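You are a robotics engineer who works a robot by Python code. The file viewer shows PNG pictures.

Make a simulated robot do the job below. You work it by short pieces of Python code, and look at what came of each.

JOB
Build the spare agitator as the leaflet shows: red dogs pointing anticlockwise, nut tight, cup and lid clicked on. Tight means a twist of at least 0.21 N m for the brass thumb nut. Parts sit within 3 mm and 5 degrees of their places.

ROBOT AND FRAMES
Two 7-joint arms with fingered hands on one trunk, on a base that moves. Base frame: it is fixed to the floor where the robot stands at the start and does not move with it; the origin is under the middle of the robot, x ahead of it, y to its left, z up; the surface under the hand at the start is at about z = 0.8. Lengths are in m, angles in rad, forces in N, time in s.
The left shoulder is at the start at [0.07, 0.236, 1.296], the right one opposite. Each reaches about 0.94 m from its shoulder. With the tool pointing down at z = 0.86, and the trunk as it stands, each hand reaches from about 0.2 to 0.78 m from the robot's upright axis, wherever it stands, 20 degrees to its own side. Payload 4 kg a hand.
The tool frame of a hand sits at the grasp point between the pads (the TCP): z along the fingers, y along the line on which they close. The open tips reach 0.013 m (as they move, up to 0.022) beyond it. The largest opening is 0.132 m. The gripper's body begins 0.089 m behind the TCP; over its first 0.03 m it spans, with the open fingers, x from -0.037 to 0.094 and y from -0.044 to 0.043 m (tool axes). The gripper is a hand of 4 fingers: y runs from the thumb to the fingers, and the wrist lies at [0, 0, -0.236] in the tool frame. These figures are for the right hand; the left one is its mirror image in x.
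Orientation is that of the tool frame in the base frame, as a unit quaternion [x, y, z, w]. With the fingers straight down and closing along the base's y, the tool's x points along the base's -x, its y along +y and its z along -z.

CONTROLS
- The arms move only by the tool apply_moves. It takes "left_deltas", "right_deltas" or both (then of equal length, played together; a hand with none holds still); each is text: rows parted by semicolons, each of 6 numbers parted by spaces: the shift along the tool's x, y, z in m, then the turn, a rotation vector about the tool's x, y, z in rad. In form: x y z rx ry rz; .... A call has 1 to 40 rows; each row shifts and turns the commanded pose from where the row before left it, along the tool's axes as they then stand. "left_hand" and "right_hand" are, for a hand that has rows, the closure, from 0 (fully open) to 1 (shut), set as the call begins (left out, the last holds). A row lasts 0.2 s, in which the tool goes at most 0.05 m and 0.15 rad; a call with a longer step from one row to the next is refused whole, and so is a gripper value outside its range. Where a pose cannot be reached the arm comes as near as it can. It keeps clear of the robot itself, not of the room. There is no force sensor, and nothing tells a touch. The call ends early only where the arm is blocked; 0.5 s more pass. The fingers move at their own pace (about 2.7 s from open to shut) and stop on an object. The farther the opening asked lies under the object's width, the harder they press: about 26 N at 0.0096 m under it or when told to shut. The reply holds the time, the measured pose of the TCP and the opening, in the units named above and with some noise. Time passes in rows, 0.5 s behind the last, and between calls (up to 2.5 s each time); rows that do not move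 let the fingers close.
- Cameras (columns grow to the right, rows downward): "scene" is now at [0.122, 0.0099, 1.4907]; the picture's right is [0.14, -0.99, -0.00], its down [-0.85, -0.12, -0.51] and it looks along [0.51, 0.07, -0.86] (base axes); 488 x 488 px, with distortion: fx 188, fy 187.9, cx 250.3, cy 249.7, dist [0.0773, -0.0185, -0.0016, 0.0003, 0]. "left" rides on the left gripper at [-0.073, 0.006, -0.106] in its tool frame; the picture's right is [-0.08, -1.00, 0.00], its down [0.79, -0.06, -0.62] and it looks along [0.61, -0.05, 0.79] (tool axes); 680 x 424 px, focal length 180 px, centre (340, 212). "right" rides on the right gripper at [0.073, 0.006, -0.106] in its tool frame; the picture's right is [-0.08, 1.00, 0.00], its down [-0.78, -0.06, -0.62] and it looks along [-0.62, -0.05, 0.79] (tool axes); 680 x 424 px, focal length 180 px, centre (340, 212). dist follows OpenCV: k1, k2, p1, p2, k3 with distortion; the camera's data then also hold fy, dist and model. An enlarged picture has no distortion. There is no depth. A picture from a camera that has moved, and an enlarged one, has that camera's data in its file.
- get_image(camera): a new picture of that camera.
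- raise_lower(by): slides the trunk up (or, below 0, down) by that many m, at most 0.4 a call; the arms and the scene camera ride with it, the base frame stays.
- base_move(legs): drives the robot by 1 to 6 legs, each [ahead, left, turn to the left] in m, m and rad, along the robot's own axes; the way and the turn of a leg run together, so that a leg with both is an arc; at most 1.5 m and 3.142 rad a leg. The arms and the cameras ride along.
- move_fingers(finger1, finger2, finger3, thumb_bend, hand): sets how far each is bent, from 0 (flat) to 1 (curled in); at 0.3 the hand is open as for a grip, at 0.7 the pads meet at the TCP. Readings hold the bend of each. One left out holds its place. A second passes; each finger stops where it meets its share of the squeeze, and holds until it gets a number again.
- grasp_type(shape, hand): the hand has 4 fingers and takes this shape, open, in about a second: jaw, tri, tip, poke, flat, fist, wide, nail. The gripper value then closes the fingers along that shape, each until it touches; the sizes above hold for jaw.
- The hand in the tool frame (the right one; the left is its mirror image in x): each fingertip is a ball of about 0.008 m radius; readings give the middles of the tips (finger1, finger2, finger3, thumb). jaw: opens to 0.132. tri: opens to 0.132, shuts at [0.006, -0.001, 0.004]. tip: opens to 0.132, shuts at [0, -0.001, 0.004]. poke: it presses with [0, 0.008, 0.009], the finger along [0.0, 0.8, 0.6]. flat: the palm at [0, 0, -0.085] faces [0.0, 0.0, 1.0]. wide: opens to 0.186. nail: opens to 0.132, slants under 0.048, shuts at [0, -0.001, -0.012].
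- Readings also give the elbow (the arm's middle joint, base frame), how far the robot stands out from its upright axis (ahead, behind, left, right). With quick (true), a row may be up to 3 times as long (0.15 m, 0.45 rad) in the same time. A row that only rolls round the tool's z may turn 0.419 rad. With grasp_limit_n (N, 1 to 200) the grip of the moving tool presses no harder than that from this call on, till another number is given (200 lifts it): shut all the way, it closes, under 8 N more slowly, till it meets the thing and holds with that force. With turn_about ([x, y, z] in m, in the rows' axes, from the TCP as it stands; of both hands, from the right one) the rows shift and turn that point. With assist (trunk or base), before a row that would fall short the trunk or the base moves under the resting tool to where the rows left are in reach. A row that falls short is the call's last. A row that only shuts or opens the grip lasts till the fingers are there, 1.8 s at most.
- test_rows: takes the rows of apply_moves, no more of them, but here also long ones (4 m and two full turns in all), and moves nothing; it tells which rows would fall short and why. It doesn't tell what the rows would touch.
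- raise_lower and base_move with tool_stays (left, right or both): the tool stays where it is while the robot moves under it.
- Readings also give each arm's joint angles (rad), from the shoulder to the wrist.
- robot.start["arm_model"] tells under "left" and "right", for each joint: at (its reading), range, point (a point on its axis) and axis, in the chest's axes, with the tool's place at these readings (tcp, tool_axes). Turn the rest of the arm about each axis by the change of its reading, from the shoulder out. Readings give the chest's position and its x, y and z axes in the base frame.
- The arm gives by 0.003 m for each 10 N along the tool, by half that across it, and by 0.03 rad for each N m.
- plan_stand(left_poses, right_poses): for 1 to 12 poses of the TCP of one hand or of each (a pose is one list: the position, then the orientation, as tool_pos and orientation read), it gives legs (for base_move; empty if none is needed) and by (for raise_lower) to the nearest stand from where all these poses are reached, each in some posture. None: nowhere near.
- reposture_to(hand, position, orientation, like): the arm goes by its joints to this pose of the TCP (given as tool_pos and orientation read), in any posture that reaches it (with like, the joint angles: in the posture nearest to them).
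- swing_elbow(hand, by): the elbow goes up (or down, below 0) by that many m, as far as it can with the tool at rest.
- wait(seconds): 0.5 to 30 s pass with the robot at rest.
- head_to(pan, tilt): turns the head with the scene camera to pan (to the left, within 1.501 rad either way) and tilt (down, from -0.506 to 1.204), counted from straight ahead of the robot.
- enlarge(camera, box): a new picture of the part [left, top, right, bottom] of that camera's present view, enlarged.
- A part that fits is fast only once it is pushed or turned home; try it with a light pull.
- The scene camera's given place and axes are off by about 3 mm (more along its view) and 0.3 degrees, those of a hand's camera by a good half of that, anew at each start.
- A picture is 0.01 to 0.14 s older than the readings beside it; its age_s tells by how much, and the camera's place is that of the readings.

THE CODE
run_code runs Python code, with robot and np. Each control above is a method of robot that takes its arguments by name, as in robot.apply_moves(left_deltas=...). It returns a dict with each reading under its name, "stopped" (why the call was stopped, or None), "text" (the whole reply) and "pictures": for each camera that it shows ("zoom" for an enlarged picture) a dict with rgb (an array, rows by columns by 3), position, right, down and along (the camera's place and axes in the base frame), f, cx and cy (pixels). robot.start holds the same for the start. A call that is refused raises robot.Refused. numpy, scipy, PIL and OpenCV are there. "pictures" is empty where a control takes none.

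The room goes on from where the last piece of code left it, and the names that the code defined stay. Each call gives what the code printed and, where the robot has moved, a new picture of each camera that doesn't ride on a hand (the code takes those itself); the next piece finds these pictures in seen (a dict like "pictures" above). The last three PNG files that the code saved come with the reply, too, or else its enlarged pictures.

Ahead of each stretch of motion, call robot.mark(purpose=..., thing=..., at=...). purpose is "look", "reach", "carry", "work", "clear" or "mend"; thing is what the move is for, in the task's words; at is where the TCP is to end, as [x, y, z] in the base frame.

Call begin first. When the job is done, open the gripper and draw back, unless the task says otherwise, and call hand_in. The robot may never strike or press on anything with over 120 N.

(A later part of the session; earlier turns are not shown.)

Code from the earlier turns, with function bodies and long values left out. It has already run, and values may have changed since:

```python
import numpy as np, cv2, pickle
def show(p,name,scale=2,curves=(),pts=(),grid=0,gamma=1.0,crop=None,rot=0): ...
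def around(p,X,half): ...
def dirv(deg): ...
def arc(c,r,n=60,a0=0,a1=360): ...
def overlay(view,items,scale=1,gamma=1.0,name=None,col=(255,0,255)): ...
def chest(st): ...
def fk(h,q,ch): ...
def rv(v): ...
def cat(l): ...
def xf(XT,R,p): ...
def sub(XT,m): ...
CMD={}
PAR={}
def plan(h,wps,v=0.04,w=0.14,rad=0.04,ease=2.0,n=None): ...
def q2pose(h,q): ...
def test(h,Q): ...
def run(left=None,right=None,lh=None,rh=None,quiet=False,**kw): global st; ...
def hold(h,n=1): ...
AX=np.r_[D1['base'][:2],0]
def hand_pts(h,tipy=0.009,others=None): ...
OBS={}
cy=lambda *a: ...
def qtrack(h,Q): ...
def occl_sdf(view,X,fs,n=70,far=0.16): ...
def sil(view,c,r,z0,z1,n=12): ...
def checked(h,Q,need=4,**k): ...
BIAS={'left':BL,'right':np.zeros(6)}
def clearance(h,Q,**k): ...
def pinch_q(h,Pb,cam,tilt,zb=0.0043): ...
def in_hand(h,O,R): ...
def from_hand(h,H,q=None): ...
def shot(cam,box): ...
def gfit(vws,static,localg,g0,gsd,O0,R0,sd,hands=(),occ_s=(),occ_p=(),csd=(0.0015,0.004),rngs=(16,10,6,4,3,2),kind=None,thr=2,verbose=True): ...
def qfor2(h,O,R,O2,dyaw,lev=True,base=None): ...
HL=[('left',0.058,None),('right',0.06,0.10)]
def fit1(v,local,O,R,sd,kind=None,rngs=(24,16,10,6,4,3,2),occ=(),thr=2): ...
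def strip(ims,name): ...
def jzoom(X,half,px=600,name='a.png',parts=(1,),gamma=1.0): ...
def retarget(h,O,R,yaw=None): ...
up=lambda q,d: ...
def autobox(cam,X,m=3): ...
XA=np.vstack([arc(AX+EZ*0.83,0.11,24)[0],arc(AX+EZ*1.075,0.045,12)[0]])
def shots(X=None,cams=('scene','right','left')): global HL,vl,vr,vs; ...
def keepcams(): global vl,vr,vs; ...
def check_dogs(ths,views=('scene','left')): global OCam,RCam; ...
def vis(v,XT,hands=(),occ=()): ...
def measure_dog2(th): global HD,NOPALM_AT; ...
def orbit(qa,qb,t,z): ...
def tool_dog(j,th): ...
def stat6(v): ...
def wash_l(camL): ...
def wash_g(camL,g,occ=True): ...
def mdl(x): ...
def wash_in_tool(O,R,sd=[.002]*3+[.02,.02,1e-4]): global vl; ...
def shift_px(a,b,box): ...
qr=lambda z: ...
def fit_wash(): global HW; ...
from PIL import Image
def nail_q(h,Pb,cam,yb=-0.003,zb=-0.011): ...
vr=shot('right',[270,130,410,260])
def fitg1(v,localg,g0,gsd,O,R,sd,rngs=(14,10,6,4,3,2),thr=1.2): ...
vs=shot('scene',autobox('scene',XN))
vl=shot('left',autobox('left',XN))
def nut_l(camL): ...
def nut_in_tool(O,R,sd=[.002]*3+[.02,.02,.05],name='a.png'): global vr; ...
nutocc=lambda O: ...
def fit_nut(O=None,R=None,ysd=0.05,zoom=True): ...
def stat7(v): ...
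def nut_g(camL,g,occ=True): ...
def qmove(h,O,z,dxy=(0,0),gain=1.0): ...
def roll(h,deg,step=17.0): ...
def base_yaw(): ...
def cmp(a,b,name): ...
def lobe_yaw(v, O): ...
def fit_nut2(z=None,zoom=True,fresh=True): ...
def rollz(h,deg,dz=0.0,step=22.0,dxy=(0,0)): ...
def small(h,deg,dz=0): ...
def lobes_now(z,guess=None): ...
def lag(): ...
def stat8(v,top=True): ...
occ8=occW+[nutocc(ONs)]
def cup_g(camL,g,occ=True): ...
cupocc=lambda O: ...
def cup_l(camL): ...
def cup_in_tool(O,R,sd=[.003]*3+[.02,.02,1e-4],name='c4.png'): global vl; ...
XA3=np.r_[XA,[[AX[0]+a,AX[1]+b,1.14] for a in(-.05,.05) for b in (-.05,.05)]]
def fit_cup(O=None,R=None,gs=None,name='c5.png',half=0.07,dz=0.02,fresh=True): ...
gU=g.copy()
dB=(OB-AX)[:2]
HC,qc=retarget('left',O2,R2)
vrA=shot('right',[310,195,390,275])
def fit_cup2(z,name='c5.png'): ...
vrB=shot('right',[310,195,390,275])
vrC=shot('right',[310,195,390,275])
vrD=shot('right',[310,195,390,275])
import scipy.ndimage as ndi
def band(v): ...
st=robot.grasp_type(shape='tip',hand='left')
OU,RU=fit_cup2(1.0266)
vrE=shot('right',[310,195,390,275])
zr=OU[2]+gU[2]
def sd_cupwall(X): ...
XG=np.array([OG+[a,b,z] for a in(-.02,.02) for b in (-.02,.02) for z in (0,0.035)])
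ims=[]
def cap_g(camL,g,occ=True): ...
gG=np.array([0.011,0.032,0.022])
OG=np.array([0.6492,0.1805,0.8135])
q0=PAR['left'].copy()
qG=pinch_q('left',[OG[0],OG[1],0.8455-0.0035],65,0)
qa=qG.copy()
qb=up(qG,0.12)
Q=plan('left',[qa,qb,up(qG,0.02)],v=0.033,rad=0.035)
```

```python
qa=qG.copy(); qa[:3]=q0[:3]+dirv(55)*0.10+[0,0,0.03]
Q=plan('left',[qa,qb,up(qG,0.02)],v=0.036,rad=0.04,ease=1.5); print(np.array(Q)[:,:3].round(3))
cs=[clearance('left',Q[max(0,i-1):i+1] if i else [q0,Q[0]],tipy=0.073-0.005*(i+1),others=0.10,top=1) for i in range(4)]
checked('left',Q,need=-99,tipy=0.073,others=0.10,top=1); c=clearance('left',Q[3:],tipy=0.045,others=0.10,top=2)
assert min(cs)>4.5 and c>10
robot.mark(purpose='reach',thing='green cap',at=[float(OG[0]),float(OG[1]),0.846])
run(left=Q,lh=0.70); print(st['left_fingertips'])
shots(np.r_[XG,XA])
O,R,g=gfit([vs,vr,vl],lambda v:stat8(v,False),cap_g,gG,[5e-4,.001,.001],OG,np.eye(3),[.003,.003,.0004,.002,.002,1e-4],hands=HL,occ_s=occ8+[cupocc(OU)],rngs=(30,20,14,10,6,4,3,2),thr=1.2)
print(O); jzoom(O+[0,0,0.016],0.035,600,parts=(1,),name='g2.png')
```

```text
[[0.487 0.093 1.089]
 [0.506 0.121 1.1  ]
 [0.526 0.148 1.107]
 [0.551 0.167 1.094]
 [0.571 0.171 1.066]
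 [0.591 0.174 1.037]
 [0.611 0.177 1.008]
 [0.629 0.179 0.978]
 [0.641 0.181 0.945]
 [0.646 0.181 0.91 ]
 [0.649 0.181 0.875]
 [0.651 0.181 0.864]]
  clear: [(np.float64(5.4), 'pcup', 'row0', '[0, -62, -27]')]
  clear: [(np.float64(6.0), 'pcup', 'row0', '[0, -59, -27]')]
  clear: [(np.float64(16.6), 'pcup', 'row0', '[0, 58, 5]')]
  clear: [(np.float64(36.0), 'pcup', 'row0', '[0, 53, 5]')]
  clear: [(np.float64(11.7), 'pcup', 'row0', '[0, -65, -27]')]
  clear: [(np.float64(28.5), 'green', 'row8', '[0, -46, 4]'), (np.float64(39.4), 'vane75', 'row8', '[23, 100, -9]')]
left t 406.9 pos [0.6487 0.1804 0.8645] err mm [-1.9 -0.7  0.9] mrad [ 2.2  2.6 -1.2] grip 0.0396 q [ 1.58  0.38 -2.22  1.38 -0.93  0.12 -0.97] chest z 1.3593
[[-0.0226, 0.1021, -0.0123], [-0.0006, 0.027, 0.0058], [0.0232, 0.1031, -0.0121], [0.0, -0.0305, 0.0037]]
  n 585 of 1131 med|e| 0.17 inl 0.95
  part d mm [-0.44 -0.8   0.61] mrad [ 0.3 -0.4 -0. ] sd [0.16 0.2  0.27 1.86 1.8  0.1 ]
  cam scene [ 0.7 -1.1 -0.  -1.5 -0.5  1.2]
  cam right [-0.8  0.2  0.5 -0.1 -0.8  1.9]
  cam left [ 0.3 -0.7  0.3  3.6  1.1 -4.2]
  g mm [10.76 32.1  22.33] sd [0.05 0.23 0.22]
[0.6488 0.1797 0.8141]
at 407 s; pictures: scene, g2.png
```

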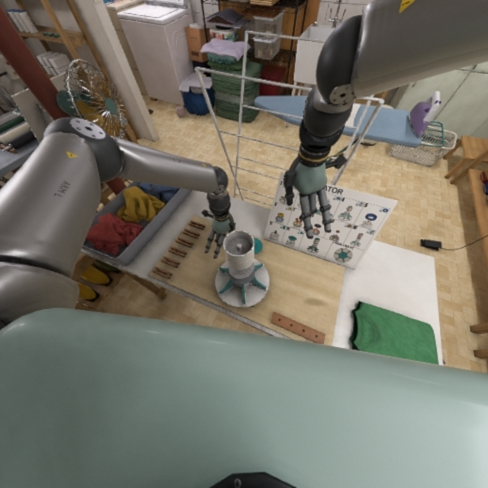

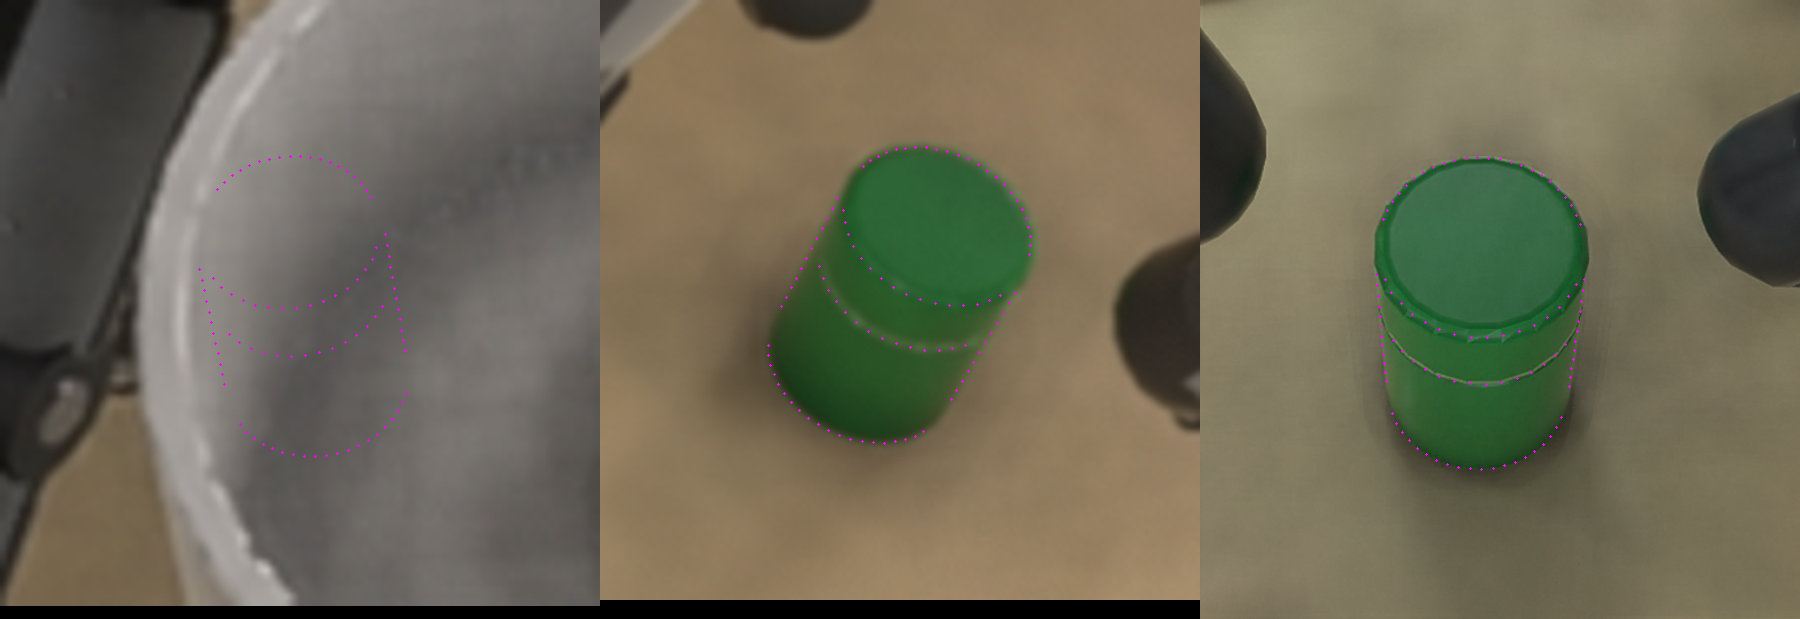

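```python
gG=g.copy(); OG=O.copy()
cap_l=lambda c:cap_g(c,gG)[0]
def cap_in_tool(O,R,sd=[.003]*3+[.05,.05,1e-4],name='g3.png'):
    global vl
    vl=shot('left',[285,140,395,260]); O,R=fit1(vl,cap_l,O,R,sd,thr=1.2,rngs=(20,14,10,6,4,3,2)); H=in_hand('left',O,R)
    print('cap in tool: bottom',(H[0]*1000).round(2),'top',((H[0]+H[1][:,2]*gG[1])*1000).round(2),'up',H[1][:,2].round(3)); overlay(vl,[fit1.m],scale=1.1,gamma=0.8).rotate(180).save(name); return O,R
O,R=cap_in_tool(OG,np.eye(3),sd=[.003,.003,.001,.003,.003,1e-4])
H=in_hand('left',O,R); top=H[0]+H[1][:,2]*gG[1]
d=CMD['left'][1]@(top-np.array([0,-0.0012,0.0003])); print(d)
q0=PAR['left'].copy(); qa=q0.copy(); qa[:3]+=d
run(left=[up(qa,-d[2]*0.6),up(qa,-d[2]*0.2),qa])
O,R=cap_in_tool(O,R,sd=[.003,.003,.002,.003,.003,1e-4])
```

```text
n 50 of 98 med|e| 0.19 inl 0.92
  d mm [-0.63 -0.71  0.81] mrad [-0.6  0.4 -0. ]
cap in tool: bottom [ 1.82  0.33 51.38] top [ 1.79  0.33 19.28] up [-0.001 -0.    -1.   ]
[-0.002 -0.001 -0.019]
left t 407.9 pos [0.6474 0.1779 0.8452] err mm [-1.2 -2.2  0.6] mrad [ 2.2  2.6 -1.2] grip 0.0396 q [ 1.54  0.37 -2.23  1.35 -0.91  0.1  -0.98] chest z 1.3593
  n 46 of 98 med|e| 0.16 inl 1.00
  d mm [0.91 0.49 0.08] mrad [-0.2  0.5  0. ]
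cap in tool: bottom [-0.76 -1.71 32.31] top [-0.79 -1.73  0.2 ] up [-0.001 -0.    -1.   ]
at 408 s; pictures: scene, g3.png
```

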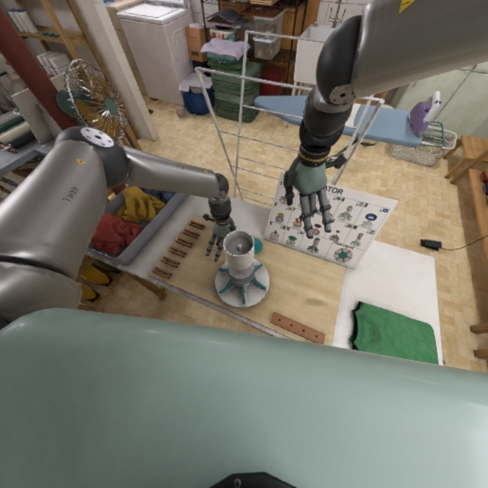

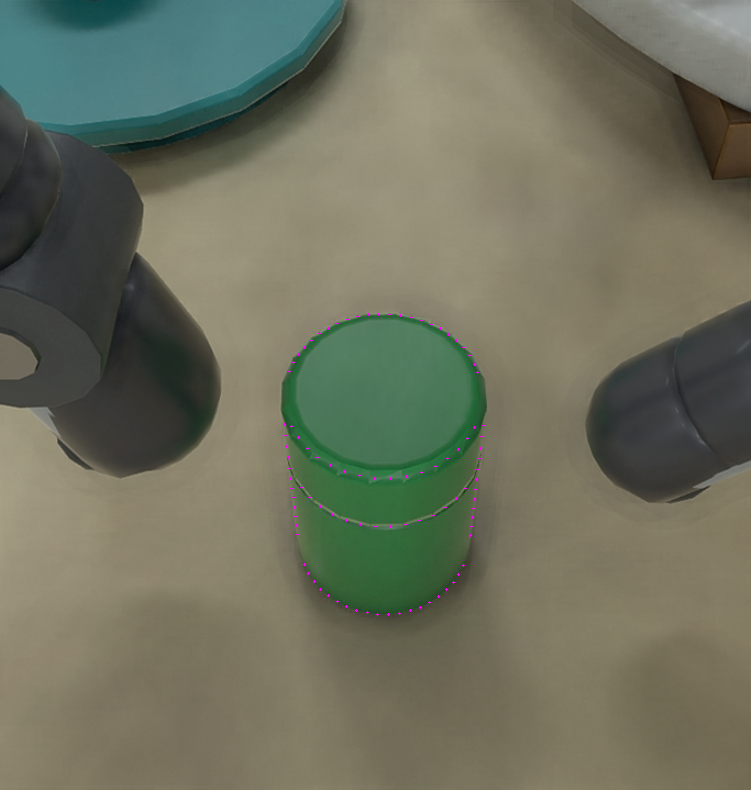

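```python
d=CMD['left'][1]@np.array([-0.0006,-0.0017,0]); qa=PAR['left'].copy(); qa[:3]+=d
run(left=[qa]*2,lh=1.0,grasp_limit_n=6)
if st['left_grip_width']>0.0205: run(left=hold('left',1))
print(st['left_fingertips'])
O,R=cap_in_tool(O,R)
```

```text
left t 408.7 pos [0.6496 0.1796 0.8458] err mm [-0.8 -0.3  1.2] mrad [ 2.2  2.6 -1.2] grip 0.0234 q [ 1.54  0.36 -2.23  1.34 -0.91  0.11 -0.98] chest z 1.3593
left t 409.5 pos [0.6497 0.1797 0.8458] err mm [-0.7 -0.2  1.2] mrad [ 2.2  2.6 -1.2] grip 0.0191 q [ 1.54  0.36 -2.23  1.34 -0.91  0.11 -0.98] chest z 1.3593
[[-0.0228, 0.0959, -0.0071], [-0.0001, 0.0165, 0.004], [0.0231, 0.0947, -0.0056], [0.0006, -0.0187, 0.0037]]
  n 48 of 88 med|e| 0.17 inl 0.96
  d mm [0.09 0.16 1.04] mrad [-3.4 -7.2 -0. ]
cap in tool: bottom [-0.35 -0.03 31.28] top [-0.38  0.21 -0.82] up [-0.001  0.007 -1.   ]
at 409 s; pictures: scene, g3.png
```

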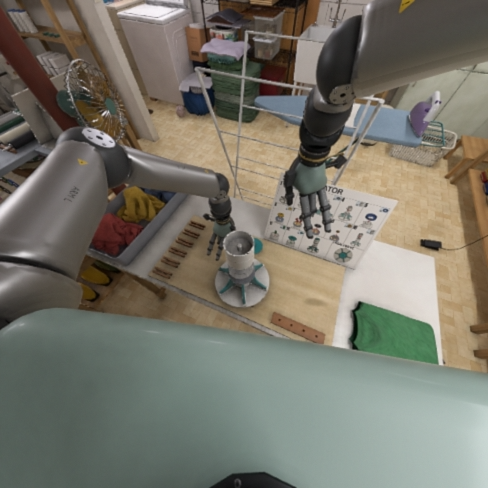

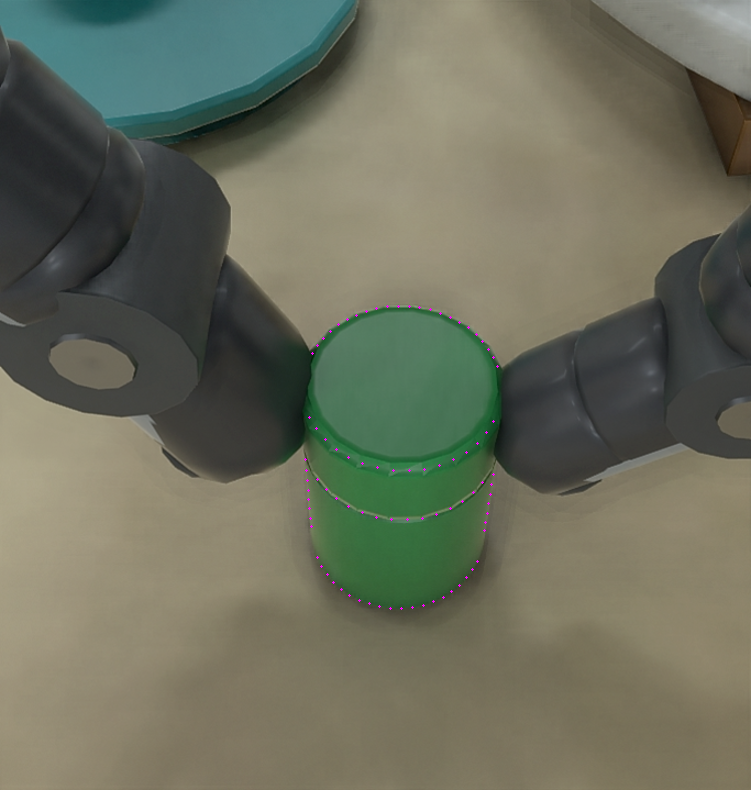

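```python
HG=in_hand('left',O,R); OBS.pop('green',None)
robot.mark(purpose='carry',thing='green cap',at=[float(OU[0]),float(OU[1]),1.111])
q0=PAR['left'].copy()
run(left=[up(q0,z) for z in (0.004,0.013,0.024,0.032)])
O,R=cap_in_tool(*from_hand('left',HG)); H2=in_hand('left',O,R); print(st['left_grip_width'])
assert np.linalg.norm(H2[0]-HG[0])<0.002 and st['left_grip_width']>0.015
HG=H2
qT=qfor2('left',O,R,[OU[0],OU[1],1.105],0); print(qT)
qa=qT.copy(); qa[:3]=[0.615,0.165,1.09]; qb=qT.copy(); qb[:3]=[0.555,0.128,1.175]; qc_=up(qT,0.04)
Q=plan('left',[qa,qb,qc_,qT],v=0.028,ease=3,rad=0.03); print(len(Q))
ang=np.linspace(0,2*np.pi,12,endpoint=False)
held=np.concatenate([np.c_[0.011*np.cos(ang),0.011*np.sin(ang),np.full(12,z)] for z in (0.0315,0.015)])
def heldclear(h,Q,held,skip=('board',)):
    dmin=[]
    for a,b in zip(Q[:-1],Q[1:]):
        for t in (0,0.5,1):
            P,Rt=q2pose(h,a+(b-a)*t); W=P+BIAS[h][:3]+held@Rt.T
            dmin.append(min((OBS[k](W).min(),k) for k in OBS if k not in skip))
    print([(round(d*1000),k) for d,k in dmin[::3]],min(dmin)); return min(dmin)[0]
hc=heldclear('left',Q,held,skip=('board','pin'))
checked('left',Q,need=10,tipy=0.0175,others=0.078,top=4)
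assert hc>0.012
run(left=Q); print(st['left_fingertips'])
def stat9(v):
    L,m=cup_g((v['position']-OU)@RU,gU); S=stat8(v,False); S=sub(S,(S[0][:,2]<1.02)&~occl_sdf(v,S[0],[cupocc(OU)],n=120,far=0.4))
    return cat([S,xf(sub(L,m),RU,OU)])
def fit_cap(O=None,R=None,name='g4.png'):
    shots(XA3)
    if O is None: O,R=from_hand('left',HG)
    O2,R2,g=gfit([vs,vr,vl],stat9,cap_g,gG,[1e-5]*3,O,R,[.003]*3+[.04,.04,1e-4],hands=HL,occ_s=[cy(O[:2],0.011,O[2],O[2]+0.032)],occ_p=[OBS['pcup']],rngs=(24,16,10,6,4,3,2),thr=1.3); keepcams()
    print('cap vs cup',((O2-OU*[1,1,0])*1000).round(2),R2[:,2].round(3)); jzoom(O2+[0,0,0.005],0.05,620,parts=(0,1),gamma=0.9,name=name); return O2,R2
O2,R2=fit_cap()
```

```text
left t 410.8 pos [0.6483 0.1789 0.8766] err mm [-2.1 -1.  -0. ] mrad [ 2.2  2.6 -1.2] grip 0.0191 q [ 1.6   0.39 -2.21  1.41 -0.96  0.12 -0.96] chest z 1.3593
  n 53 of 91 med|e| 0.18 inl 1.00
  d mm [0.01 0.05 0.24] mrad [-3.4  1.9 -0. ]
cap in tool: bottom [-0.4  -0.02 31.04] top [-0.56  0.22 -1.06] up [-0.005  0.007 -1.   ]
0.0191
[ 0.4809  0.0824  1.1333 65.      0.      0.0076 -0.0016 -0.    ]
19
[(70, 'lid'), (76, 'lid'), (84, 'disc'), (94, 'vane15'), (109, 'vane15'), (117, 'flight'), (114, 'flight'), (109, 'pcup'), (103, 'pcup'), (91, 'pcup'), (74, 'pcup'), (57, 'pcup'), (43, 'pcup'), (33, 'pcup'), (31, 'pcup'), (32, 'pcup'), (30, 'pcup'), (29, 'pcup')] (np.float64(0.025909064274779237), 'pcupfloor')
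  clear: [(np.float64(18.4), 'pcup', 'row18', '[0, -19, 4]'), (np.float64(24.5), 'pin', 'row18', '[0, -19, 4]'), (np.float64(43.6), 'disc', 'row0', '[23, 78, 5]'), (np.float64(43.9), 'pcupfloor', 'row18', '[0, -19, 4]')]
left t 415.0 pos [0.4789 0.0791 1.136 ] err mm [-2.  -3.3  2.7] mrad [ 3.5 -0.9  1.6] grip 0.0191 q [ 2.16  0.42 -1.92  2.19 -1.19  0.38 -0.26] chest z 1.3608
[[-0.0235, 0.0778, 0.0025], [-0.0001, 0.0165, 0.004], [0.0224, 0.0779, 0.004], [0.0006, -0.0187, 0.0037]]
  n 963 of 2192 med|e| 0.20 inl 0.94
  part d mm [ 1.54 -1.19 -0.13] mrad [ 9.6 -6.2 -0. ] sd [0.08 0.07 0.08 2.49 3.39 0.1 ]
  cam scene [ 0.4 -0.6  0.1 -0.2 -0.8 -0.5]
  cam right [-1.5 -0.3 -0.5 -1.3 -0.7  1.5]
  cam left [ 1.1  1.4 -1.9  2.9  5.2 -0. ]
  g mm [10.76 32.1  22.33] sd [0.01 0.01 0.01]
cap vs cup [   1.53   -1.17 1104.87] [-0.006 -0.01   1.   ]
at 415 s; pictures: scene, g3.png, g4.png
```

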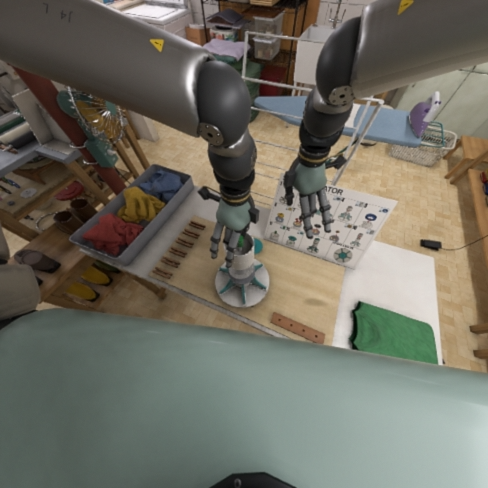

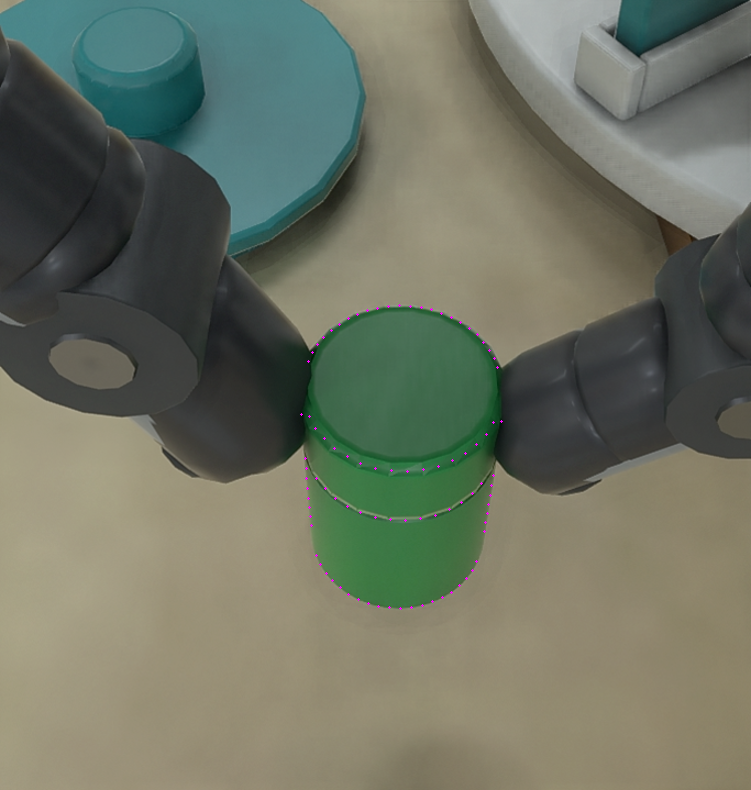

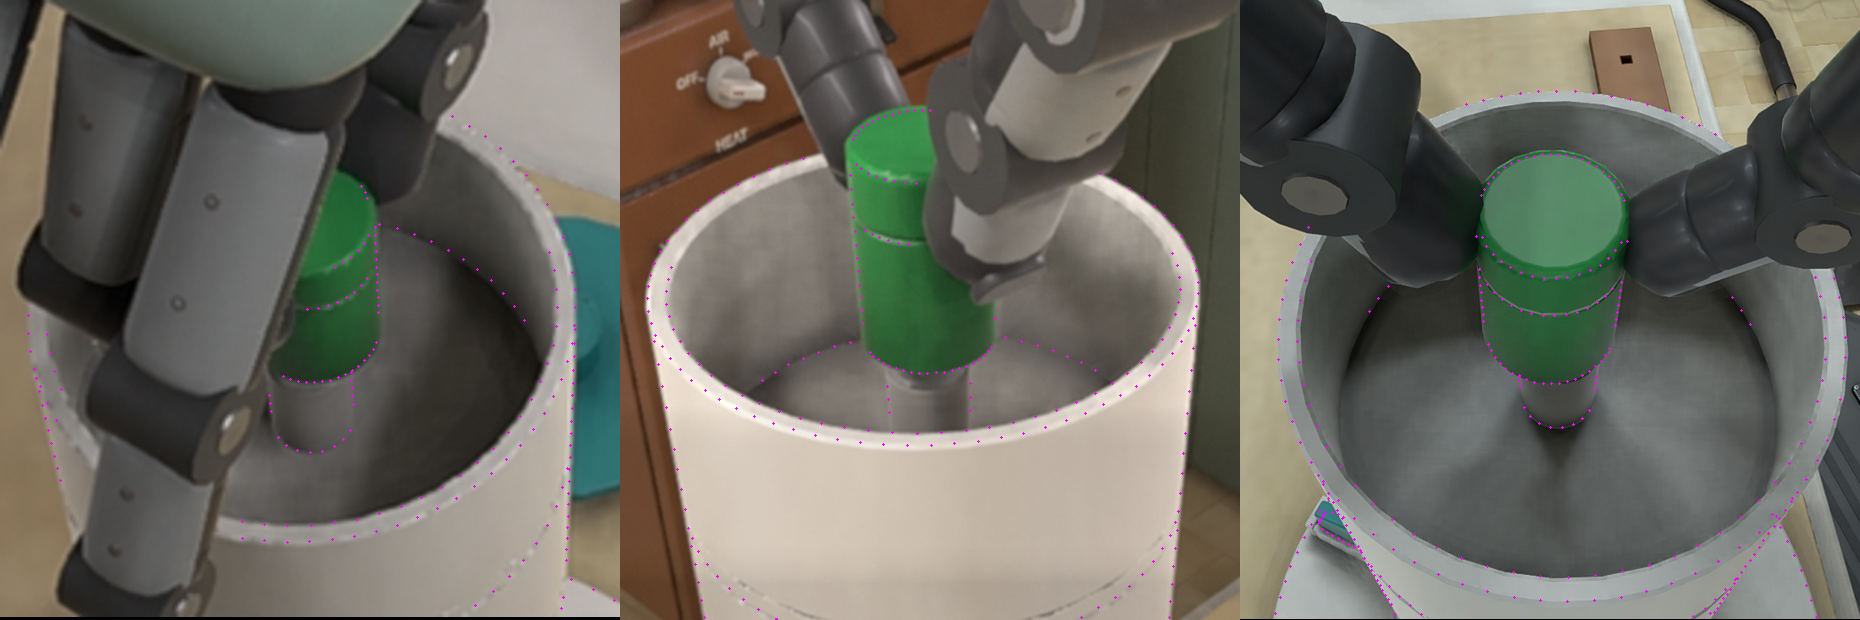

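```python
dU=(OU-AX)[:2]
HG,qc=retarget('left',O2,R2)
run(left=[qc(1.1028,dU),qc(1.1006,dU)])
O2,R2=fit_cap()
```

```text
left t 415.7 pos [0.4785 0.0815 1.1298] err mm [-1.1 -2.3  0.7] mrad [2.2 2.6 1.6] grip 0.0191 q [ 2.15  0.43 -1.93  2.2  -1.18  0.37 -0.26] chest z 1.3608
  n 995 of 2175 med|e| 0.23 inl 0.93
  part d mm [ 0.09 -0.43 -0.22] mrad [-1.7 -1.3  0. ] sd [0.09 0.06 0.08 2.43 3.39 0.1 ]
  cam scene [ 0.8  0.2 -0.7  0.8 -1.7 -2.5]
  cam right [-1.6 -0.   0.2 -0.7  0.   1.7]
  cam left [ 1.4  1.3 -1.6  1.5  4.6 -1.5]
  g mm [10.76 32.1  22.33] sd [0.01 0.01 0.01]
cap vs cup [   0.08   -0.45 1100.37] [-0.001  0.002  1.   ]
at 416 s; pictures: scene, g4.png
```

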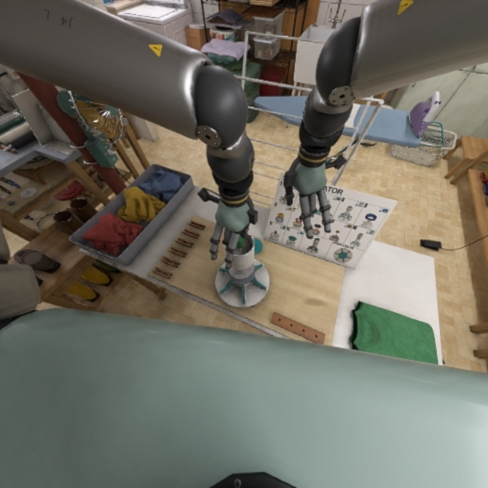

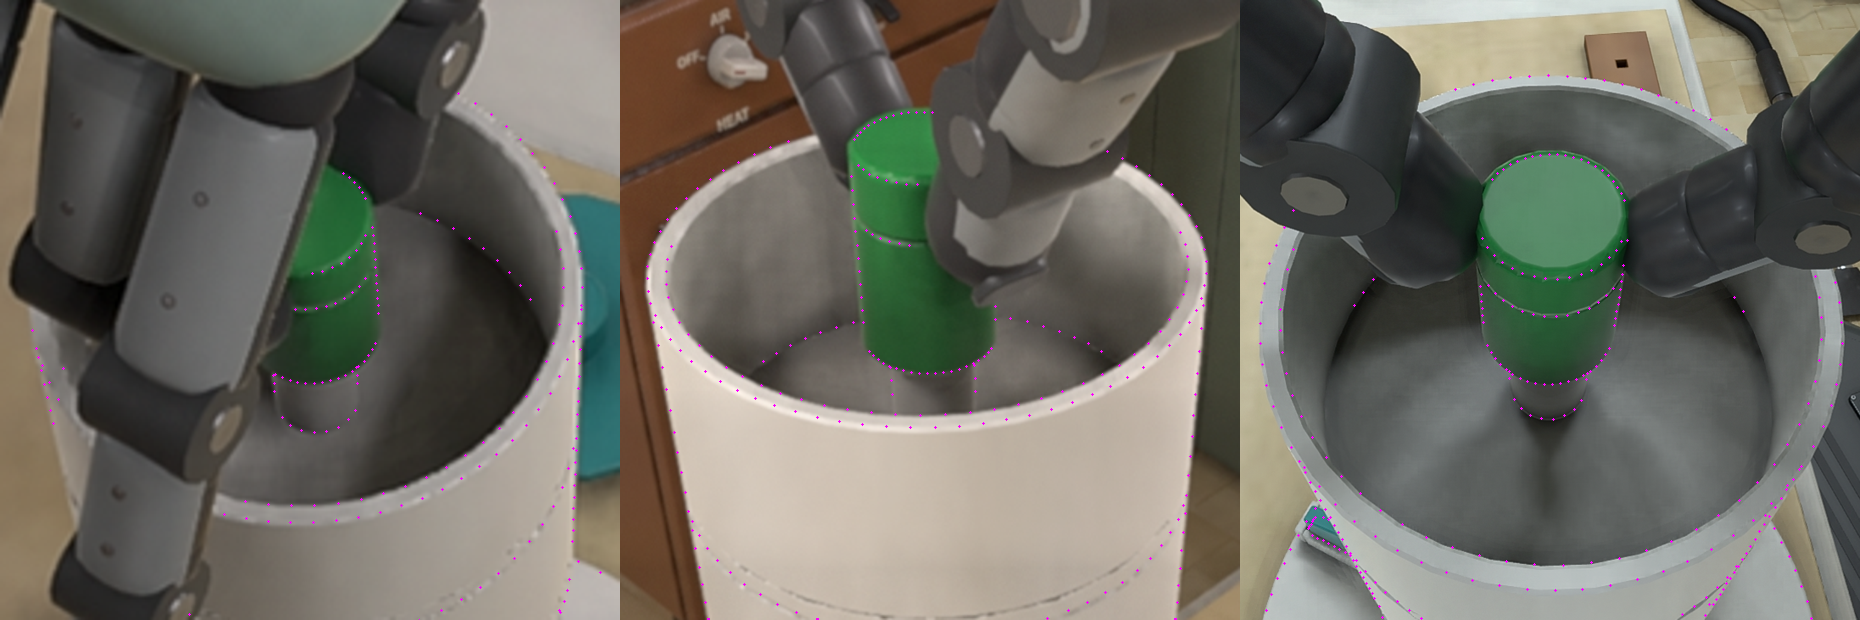

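```python
HG,qc=retarget('left',O2,R2)
run(left=[qc(z,dU) for z in (1.098,1.093,1.087,1.083)])
O2,R2=fit_cap(); print(st['left_fingertips'])
```

```text
left t 417.5 pos [0.4781 0.0816 1.1123] err mm [-1.4 -2.6  0.6] mrad [ 1.6 -0.4 -1.1] grip 0.0191 q [ 2.11  0.42 -1.95  2.2  -1.17  0.32 -0.26] chest z 1.3608
  n 944 of 2095 med|e| 0.19 inl 0.92
  part d mm [ 0.33  0.54 -0.39] mrad [  6.9 -24.   -0. ] sd [0.07 0.07 0.09 2.69 3.14 0.1 ]
  cam scene [ 0.3 -0.5 -0.  -0.6 -0.1  0.5]
  cam right [-1.1 -0.2  0.2 -0.6 -0.9  1.2]
  cam left [ 1.2  0.4 -0.3  1.8  5.6  0.2]
  g mm [10.76 32.1  22.33] sd [0.01 0.01 0.01]
cap vs cup [   0.33    0.54 1082.61] [-0.024 -0.007  1.   ]
[[-0.0235, 0.0778, 0.0025], [-0.0001, 0.0165, 0.004], [0.0224, 0.0779, 0.004], [0.0006, -0.0187, 0.0037]]
at 418 s; pictures: scene, g4.png
```

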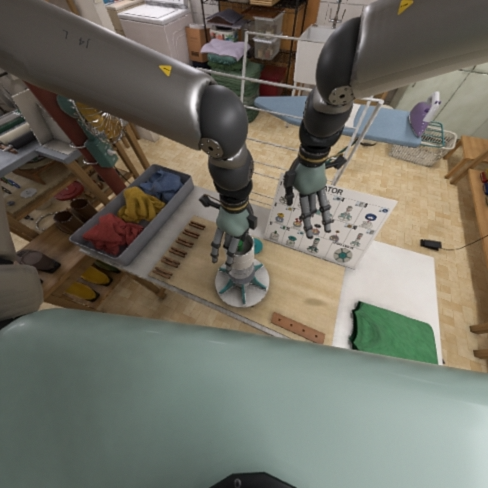

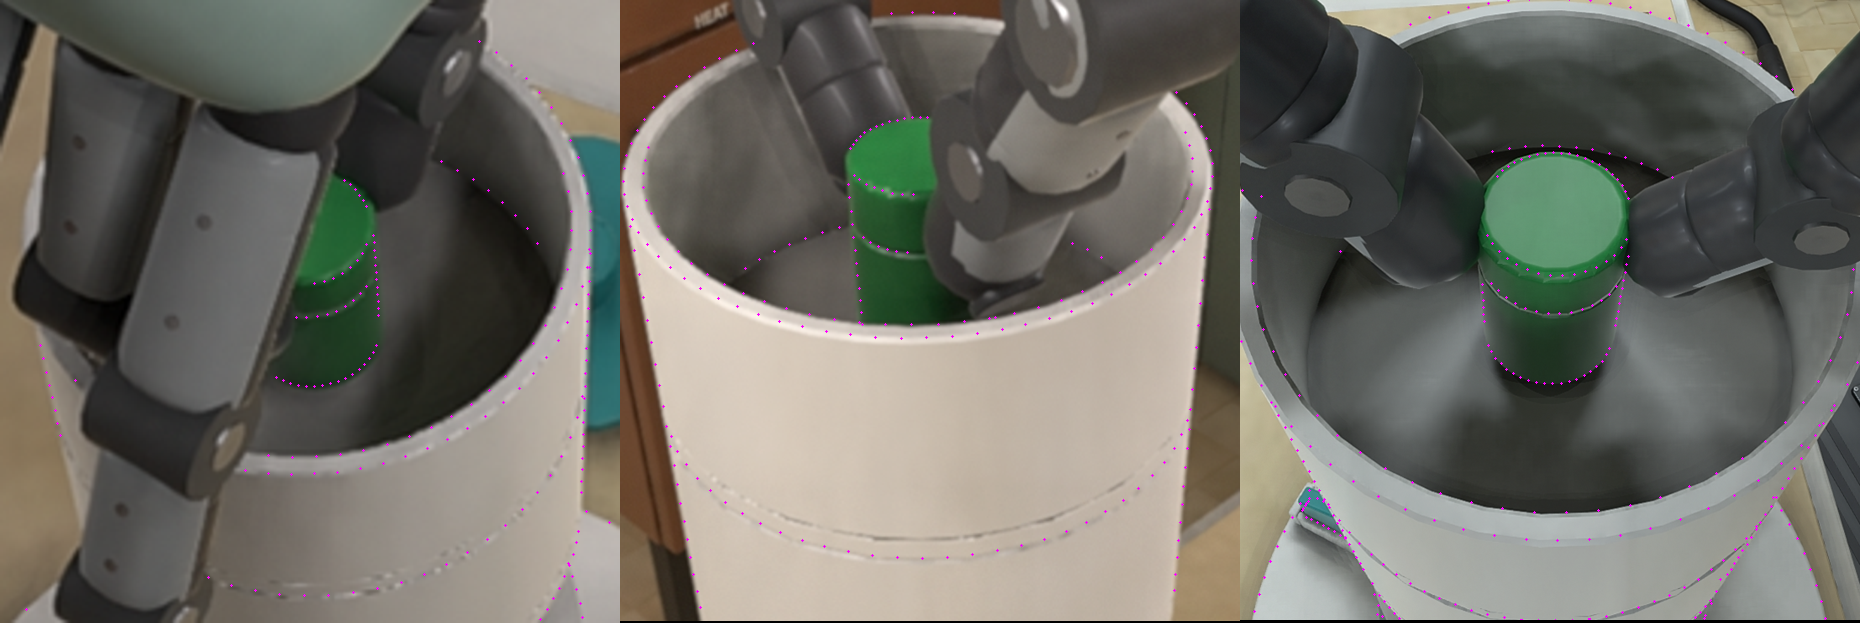

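```python
q1=up(PAR['left'],1.0797-O2[2])
run(left=[q1])
robot.mark(purpose='clear',thing='green cap',at=[0.5565,0.2452,1.16])
q2=q1.copy(); q2[:3]+=CMD['left'][1]@np.array([0,-0.0012,-0.001])
run(left=[q2,q2,q2],lh=0.795); print(st['left_fingertips'])
O2,R2=fit_cap(np.r_[OU[:2],1.079],np.eye(3))
```

```text
left t 418.0 pos [0.4782 0.0834 1.1094] err mm [-1.3 -0.8  0.6] mrad [ 1.6 -0.3 -0.1] grip 0.0191 q [ 2.1   0.42 -1.95  2.2  -1.17  0.31 -0.26] chest z 1.3608
left t 419.1 pos [0.4799 0.0826 1.1113] err mm [-0.7 -1.1  1.5] mrad [ 2.7 -2.  -0.1] grip 0.0256 q [ 2.11  0.42 -1.95  2.19 -1.17  0.31 -0.26] chest z 1.3608
[[-0.0229, 0.0829, 0.0013], [0.0001, 0.021, 0.005], [0.0225, 0.0823, 0.0022], [-0.0005, -0.023, 0.0032]]
  n 947 of 2094 med|e| 0.19 inl 0.93
  part d mm [ 0.8  -0.13 -0.12] mrad [ 13.9 -29.1  -0. ] sd [0.07 0.11 0.08 4.78 3.34 0.1 ]
  cam scene [ 0.3 -0.4  0.2 -0.6 -0.2  0.4]
  cam right [-0.9 -0.5 -0.3 -1.6 -1.4  1.6]
  cam left [ 0.8 -0.1 -1.3  0.2  5.1  0. ]
  g mm [10.76 32.1  22.33] sd [0.01 0.01 0.01]
cap vs cup [   0.8    -0.13 1078.88] [-0.029 -0.014  0.999]
at 419 s; pictures: scene, g4.png
```

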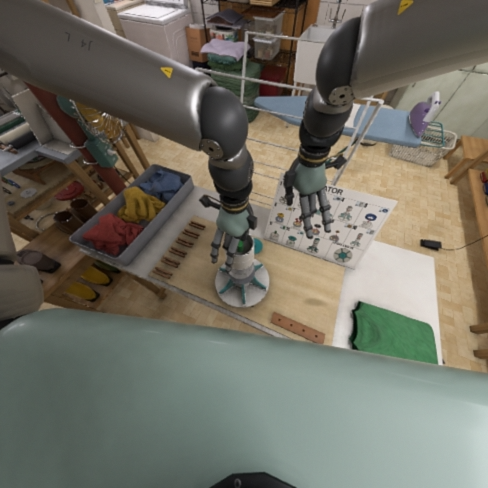

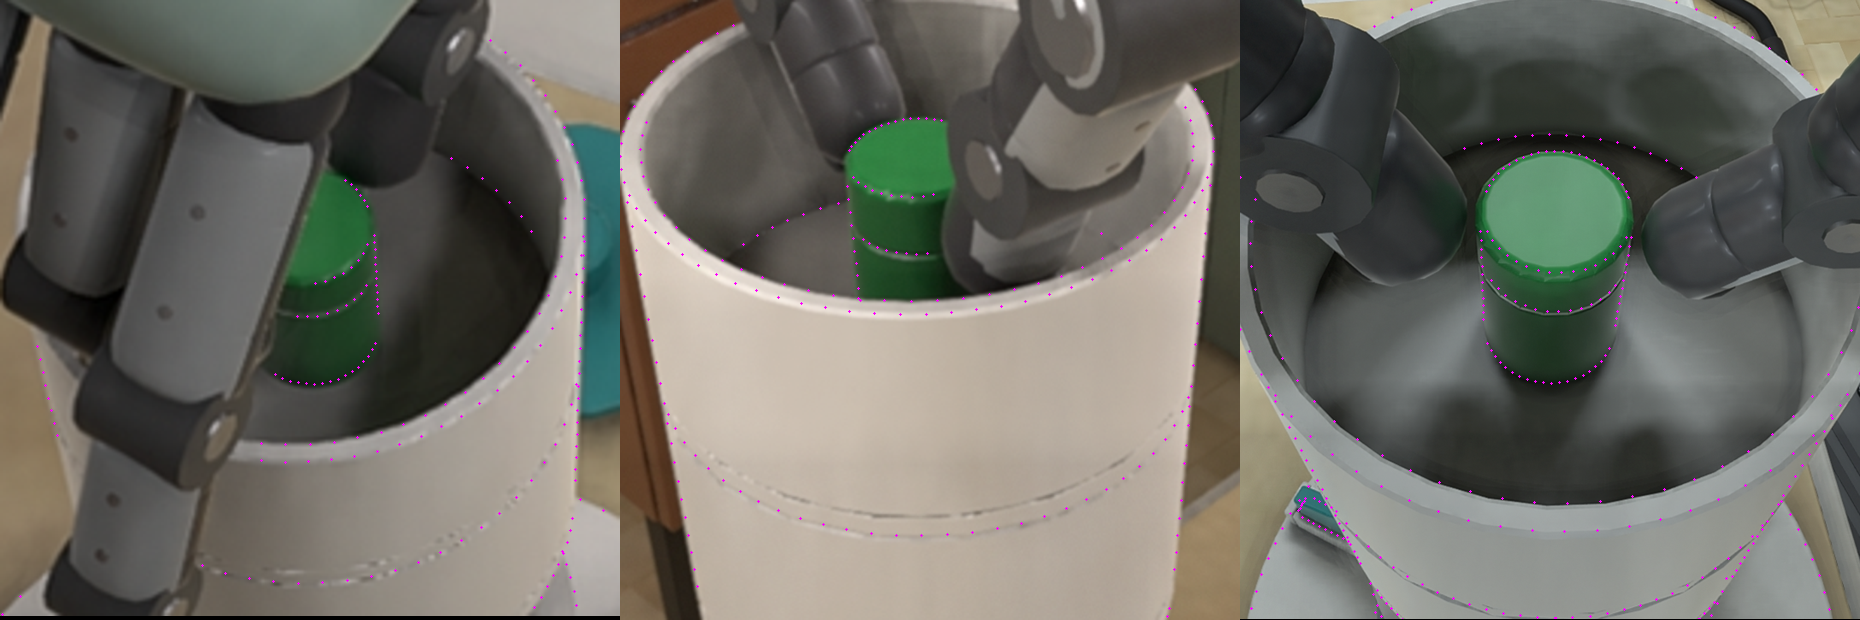

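```python
OBS['pcap']=cy(OU[:2],0.011,1.0785,1.111); OBS.pop('otherhand',None)
OL=np.array([0.6575,0.0608,0.8135])
for cam in range(150,391,20):
    q=pinch_q('right',[OL[0],OL[1],0.834],cam,0); print(cam,end=' ')
    clearance('right',[up(q,0.15),up(q,0.1),up(q,0.05),q],tipy=0.028,others=0.10,skip=('board','lid','lidknob'),top=2)
    clearance('right',[up(q,0.001),q],tipy=0.02,others=0.078,skip=('board','lid','lidknob'),top=1)
    print('   ',qtrack('right',plan('right',[up(q,0.2),q]))[-1].round(3))
XL=np.array([OL+[a,b,z] for a in(-.05,.05) for b in (-.05,.05) for z in (0,0.025)])
v=shot('right',autobox('right',XL)); show(v,'l5.png',2,rot=180)
```

```text
150   clear: [(np.float64(49.2), 'disc', 'row3', '[0, -32, -7]'), (np.float64(50.6), 'grey', 'row3', '[84, 6, -99]')]
  clear: [(np.float64(39.3), 'leaflet', 'row1', '[-23, 78, 5]')]
    [ 1.296 -0.317 -2.081  0.515 -1.126  0.217  1.478  0.   ]
170   clear: [(np.float64(36.3), 'grey', 'row3', '[84, 6, -99]'), (np.float64(38.9), 'flight', 'row2.5', '[84, 6, -118]')]
  clear: [(np.float64(36.3), 'grey', 'row1', '[84, 6, -99]')]
    [ 1.301 -0.316 -2.096  0.525 -1.118  0.228  1.142  0.   ]
190   clear: [(np.float64(38.1), 'disc', 'row3', '[23, 94, -15]'), (np.float64(38.9), 'grey', 'row3', '[84, 6, -99]')]
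  clear: [(np.float64(31.9), 'disc', 'row1', '[23, 77, -1]')]
    [ 1.304 -0.316 -2.104  0.53  -1.113  0.234  0.801  0.   ]
210   clear: [(np.float64(6.7), 'disc', 'row3', '[23, 100, -9]'), (np.float64(11.4), 'vane15', 'row3', '[23, 88, -21]')]
  clear: [(np.float64(5.5), 'disc', 'row0', '[23, 78, 5]')]
    [ 1.305 -0.315 -2.106  0.532 -1.112  0.236  0.454  0.   ]
230   clear: [(np.float64(-11.2), 'vane15', 'row3', '[23, 97, -12]'), (np.float64(2.6), 'disc', 'row3', '[23, 100, -9]')]
  clear: [(np.float64(-11.4), 'disc', 'row1', '[23, 78, 5]')]
    [ 1.307 -0.315 -2.112  0.536 -1.109  0.241  0.111  0.   ]
250   clear: [(np.float64(-6.6), 'vane15', 'row3', '[-23, 91, -18]'), (np.float64(2.6), 'disc', 'row3', '[-23, 100, -9]')]
  clear: [(np.float64(-11.4), 'disc', 'row1', '[23, 78, 5]')]
    [ 1.308 -0.315 -2.116  0.538 -1.106  0.244 -0.235  0.   ]
270   clear: [(np.float64(2.6), 'disc', 'row3', '[-23, 100, -9]'), (np.float64(7.4), 'vane15', 'row3', '[-23, 100, -9]')]
  clear: [(np.float64(-11.4), 'disc', 'row1', '[-23, 78, 5]')]
    [ 1.311 -0.315 -2.126  0.545 -1.101  0.251 -0.575  0.   ]
290   clear: [(np.float64(2.6), 'disc', 'row3', '[-23, 100, -9]'), (np.float64(10.6), 'vane-45', 'row3', '[23, 100, -9]')]
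  clear: [(np.float64(-11.4), 'disc', 'row1', '[-23, 78, 5]')]
    [ 1.314 -0.314 -2.133  0.549 -1.097  0.256 -0.918  0.   ]
310   clear: [(np.float64(2.6), 'disc', 'row3', '[-23, 100, -9]'), (np.float64(3.7), 'vane-45', 'row3', '[-23, 100, -9]')]
  clear: [(np.float64(-1.7), 'disc', 'row0', '[-23, 78, 5]')]
    [ 1.317 -0.314 -2.142  0.555 -1.091  0.264 -1.259  0.   ]
330   clear: [(np.float64(28.2), 'disc', 'row3', '[-23, 100, -9]'), (np.float64(32.9), 'vane-45', 'row3', '[-23, 88, -21]')]
  clear: [(np.float64(23.4), 'disc', 'row1', '[-23, 77, -1]')]
    [ 1.322 -0.314 -2.158  0.564 -1.082  0.276 -1.593  0.   ]
350   clear: [(np.float64(36.6), 'leaflet', 'row3', '[84, 6, -99]'), (np.float64(58.6), 'disc', 'row3', '[-23, 88, -21]')]
  clear: [(np.float64(36.6), 'leaflet', 'row1', '[84, 6, -99]')]
    [ 1.331 -0.314 -2.181  0.579 -1.067  0.293 -1.921  0.   ]
370   clear: [(np.float64(50.0), 'leaflet', 'row3', '[0, 28, 5]'), (np.float64(52.5), 'disc', 'row3', '[0, -32, -7]')]
  clear: [(np.float64(52.2), 'leaflet', 'row1', '[23, 53, -59]')]
    [ 1.347 -0.314 -2.227  0.606 -1.036  0.327 -2.227  0.   ]
390   clear: [(np.float64(23.8), 'leaflet', 'row3', '[23, 72, -43]'), (np.float64(42.1), 'disc', 'row3', '[0, -32, -7]')]
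  clear: [(np.float64(17.2), 'leaflet', 'row1', '[23, 71, -27]')]
    [ 1.375 -0.317 -2.301  0.651 -0.98   0.379 -2.504  0.   ]
at 419 s; pictures: l5.png
```

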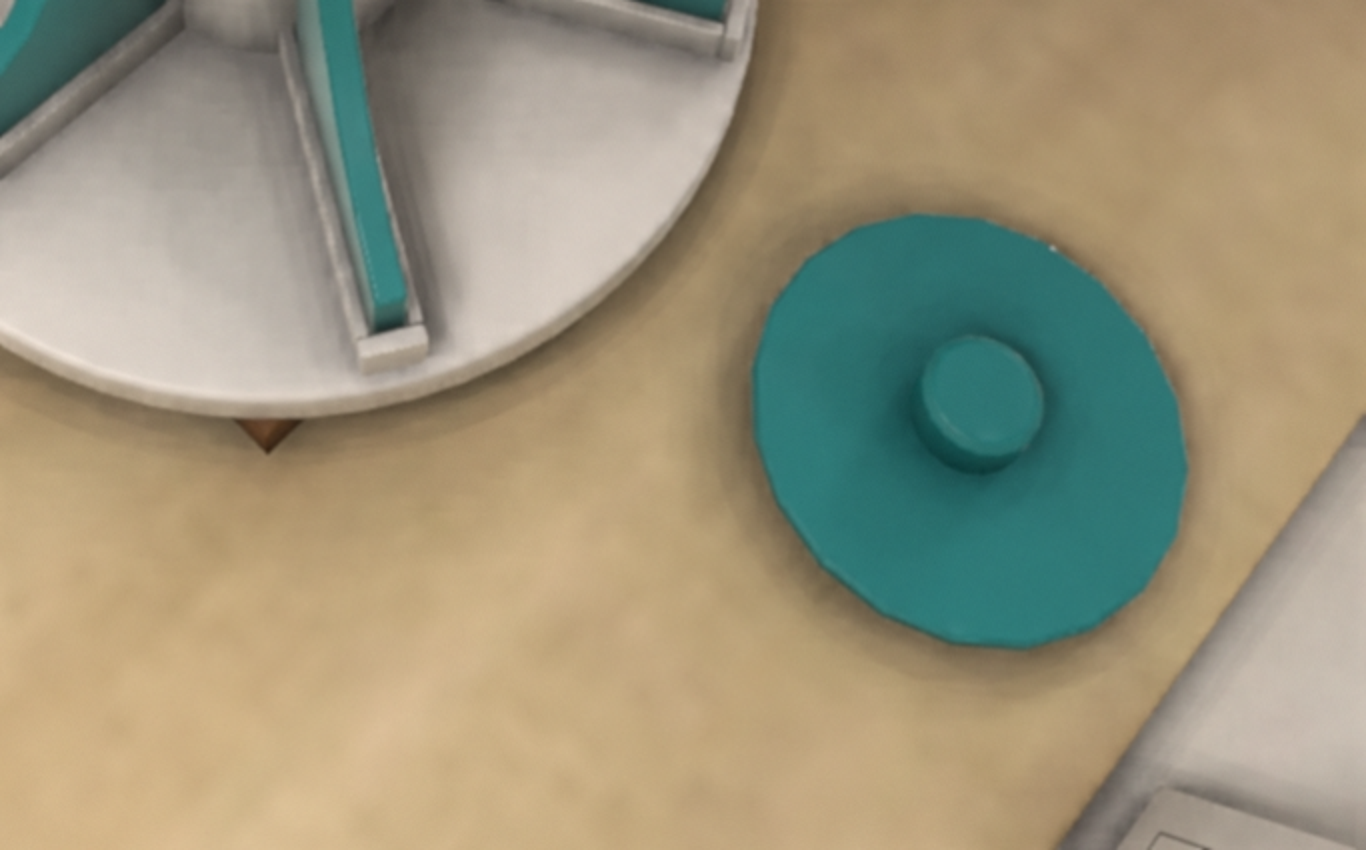

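```python
f=fk('left',np.array(st['left_joint angles']),chest(st)); print(len(f)); print(np.array(f[2]).round(3)); print(st['left_elbow'])
topobs=cy(OU[:2],0.044,1.0,1.115)
def armclear(h,Q):
    tr=qtrack(h,Q); out=[]
    for a in tr:
        pts=np.array(fk(h,a[:7],chest(st))[2]); X=np.concatenate([np.linspace(pts[i],pts[i+1],12) for i in range(2,6)])
        out.append(topobs(X).min())
    return np.round(np.array(out)*1000).astype(int),tr[-1].round(2)
for h,cams in (('right',(340,360)),('left',(-15,0,15,25))):
    for cam in cams:
        q=pinch_q(h,[OL[0],OL[1],0.834],cam,0); print(h,cam)
        Q=plan(h,[up(q,0.3),q]); print(armclear(h,Q))
        clearance(h,[up(q,0.15),up(q,0.1),up(q,0.05),q],tipy=0.028,others=0.10,skip=('board','lid','lidknob'),top=2)
        clearance(h,[up(q,0.001),q],tipy=0.02,others=0.078,skip=('board','lid','lidknob'),top=1)
```

```text
4
[[0.145 0.162 1.361]
 [0.145 0.236 1.361]
 [0.227 0.278 1.41 ]
 [0.434 0.351 1.519]
 [0.452 0.086 1.424]
 [0.476 0.082 1.349]
 [0.476 0.082 1.294]]
[0.4334, 0.3511, 1.5201]
right 340
(array([259, 252, 245, 242, 238, 216, 188, 164, 146, 136, 135, 129, 109, 102]), array([ 1.32, -0.31, -2.16,  0.57, -1.08,  0.28, -1.76,  0.  ]))
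  clear: [(np.float64(37.5), 'leaflet', 'row3', '[84, 6, -99]'), (np.float64(43.9), 'disc', 'row3', '[-23, 88, -21]')]
  clear: [(np.float64(37.3), 'disc', 'row1', '[-23, 77, -1]')]
right 360
(array([260, 255, 250, 246, 243, 242, 239, 222, 193, 167, 148, 137, 135, 128, 108, 101]), array([ 1.34, -0.31, -2.2 ,  0.59, -1.06,  0.31, -2.08,  0.  ]))
  clear: [(np.float64(37.9), 'leaflet', 'row3', '[84, 6, -99]'), (np.float64(57.9), 'disc', 'row3', '[0, -30, -1]')]
  clear: [(np.float64(37.9), 'leaflet', 'row1', '[84, 6, -99]')]
left -15
(array([177, 179, 181, 184, 189, 194, 202, 210, 220, 227, 222, 194, 168, 148, 137, 135, 133, 118, 111]), array([ 1.43,  0.08, -2.13,  1.06, -1.  ,  0.13, -2.34,  0.  ]))
  clear: [(np.float64(36.8), 'leaflet', 'row3', '[-84, 6, -99]'), (np.float64(57.3), 'disc', 'row3', '[0, -30, -1]')]
  clear: [(np.float64(36.8), 'leaflet', 'row1', '[-84, 6, -99]')]
left 0
(array([177, 179, 183, 187, 194, 203, 215, 226, 224, 196, 169, 149, 137, 135, 133, 118, 111]), array([ 1.41,  0.09, -2.08,  1.05, -1.03,  0.1 , -2.11,  0.  ]))
  clear: [(np.float64(52.7), 'leaflet', 'row3', '[0, -29, 4]'), (np.float64(52.8), 'disc', 'row3', '[23, 88, -21]')]
  clear: [(np.float64(45.8), 'disc', 'row1', '[23, 76, -7]')]
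left 15
(array([177, 180, 184, 192, 202, 216, 228, 214, 186, 163, 145, 136, 135, 134, 118, 112]), array([ 1.39,  0.1 , -2.05,  1.04, -1.05,  0.08, -1.87,  0.  ]))
  clear: [(np.float64(30.1), 'disc', 'row3', '[23, 97, -12]'), (np.float64(33.1), 'vane15', 'row3', '[23, 77, -35]')]
  clear: [(np.float64(25.0), 'disc', 'row1', '[23, 77, -1]')]
left 25
(array([177, 181, 187, 199, 215, 228, 210, 183, 161, 144, 136, 135, 134, 117, 112]), array([ 1.39,  0.1 , -2.03,  1.03, -1.06,  0.07, -1.71,  0.  ]))
  clear: [(np.float64(13.6), 'disc', 'row3', '[23, 100, -9]'), (np.float64(18.5), 'vane15', 'row3', '[23, 83, -28]')]
  clear: [(np.float64(11.7), 'disc', 'row1', '[23, 77, -1]')]
at 419 s; pictures: none, as the robot has not moved
```

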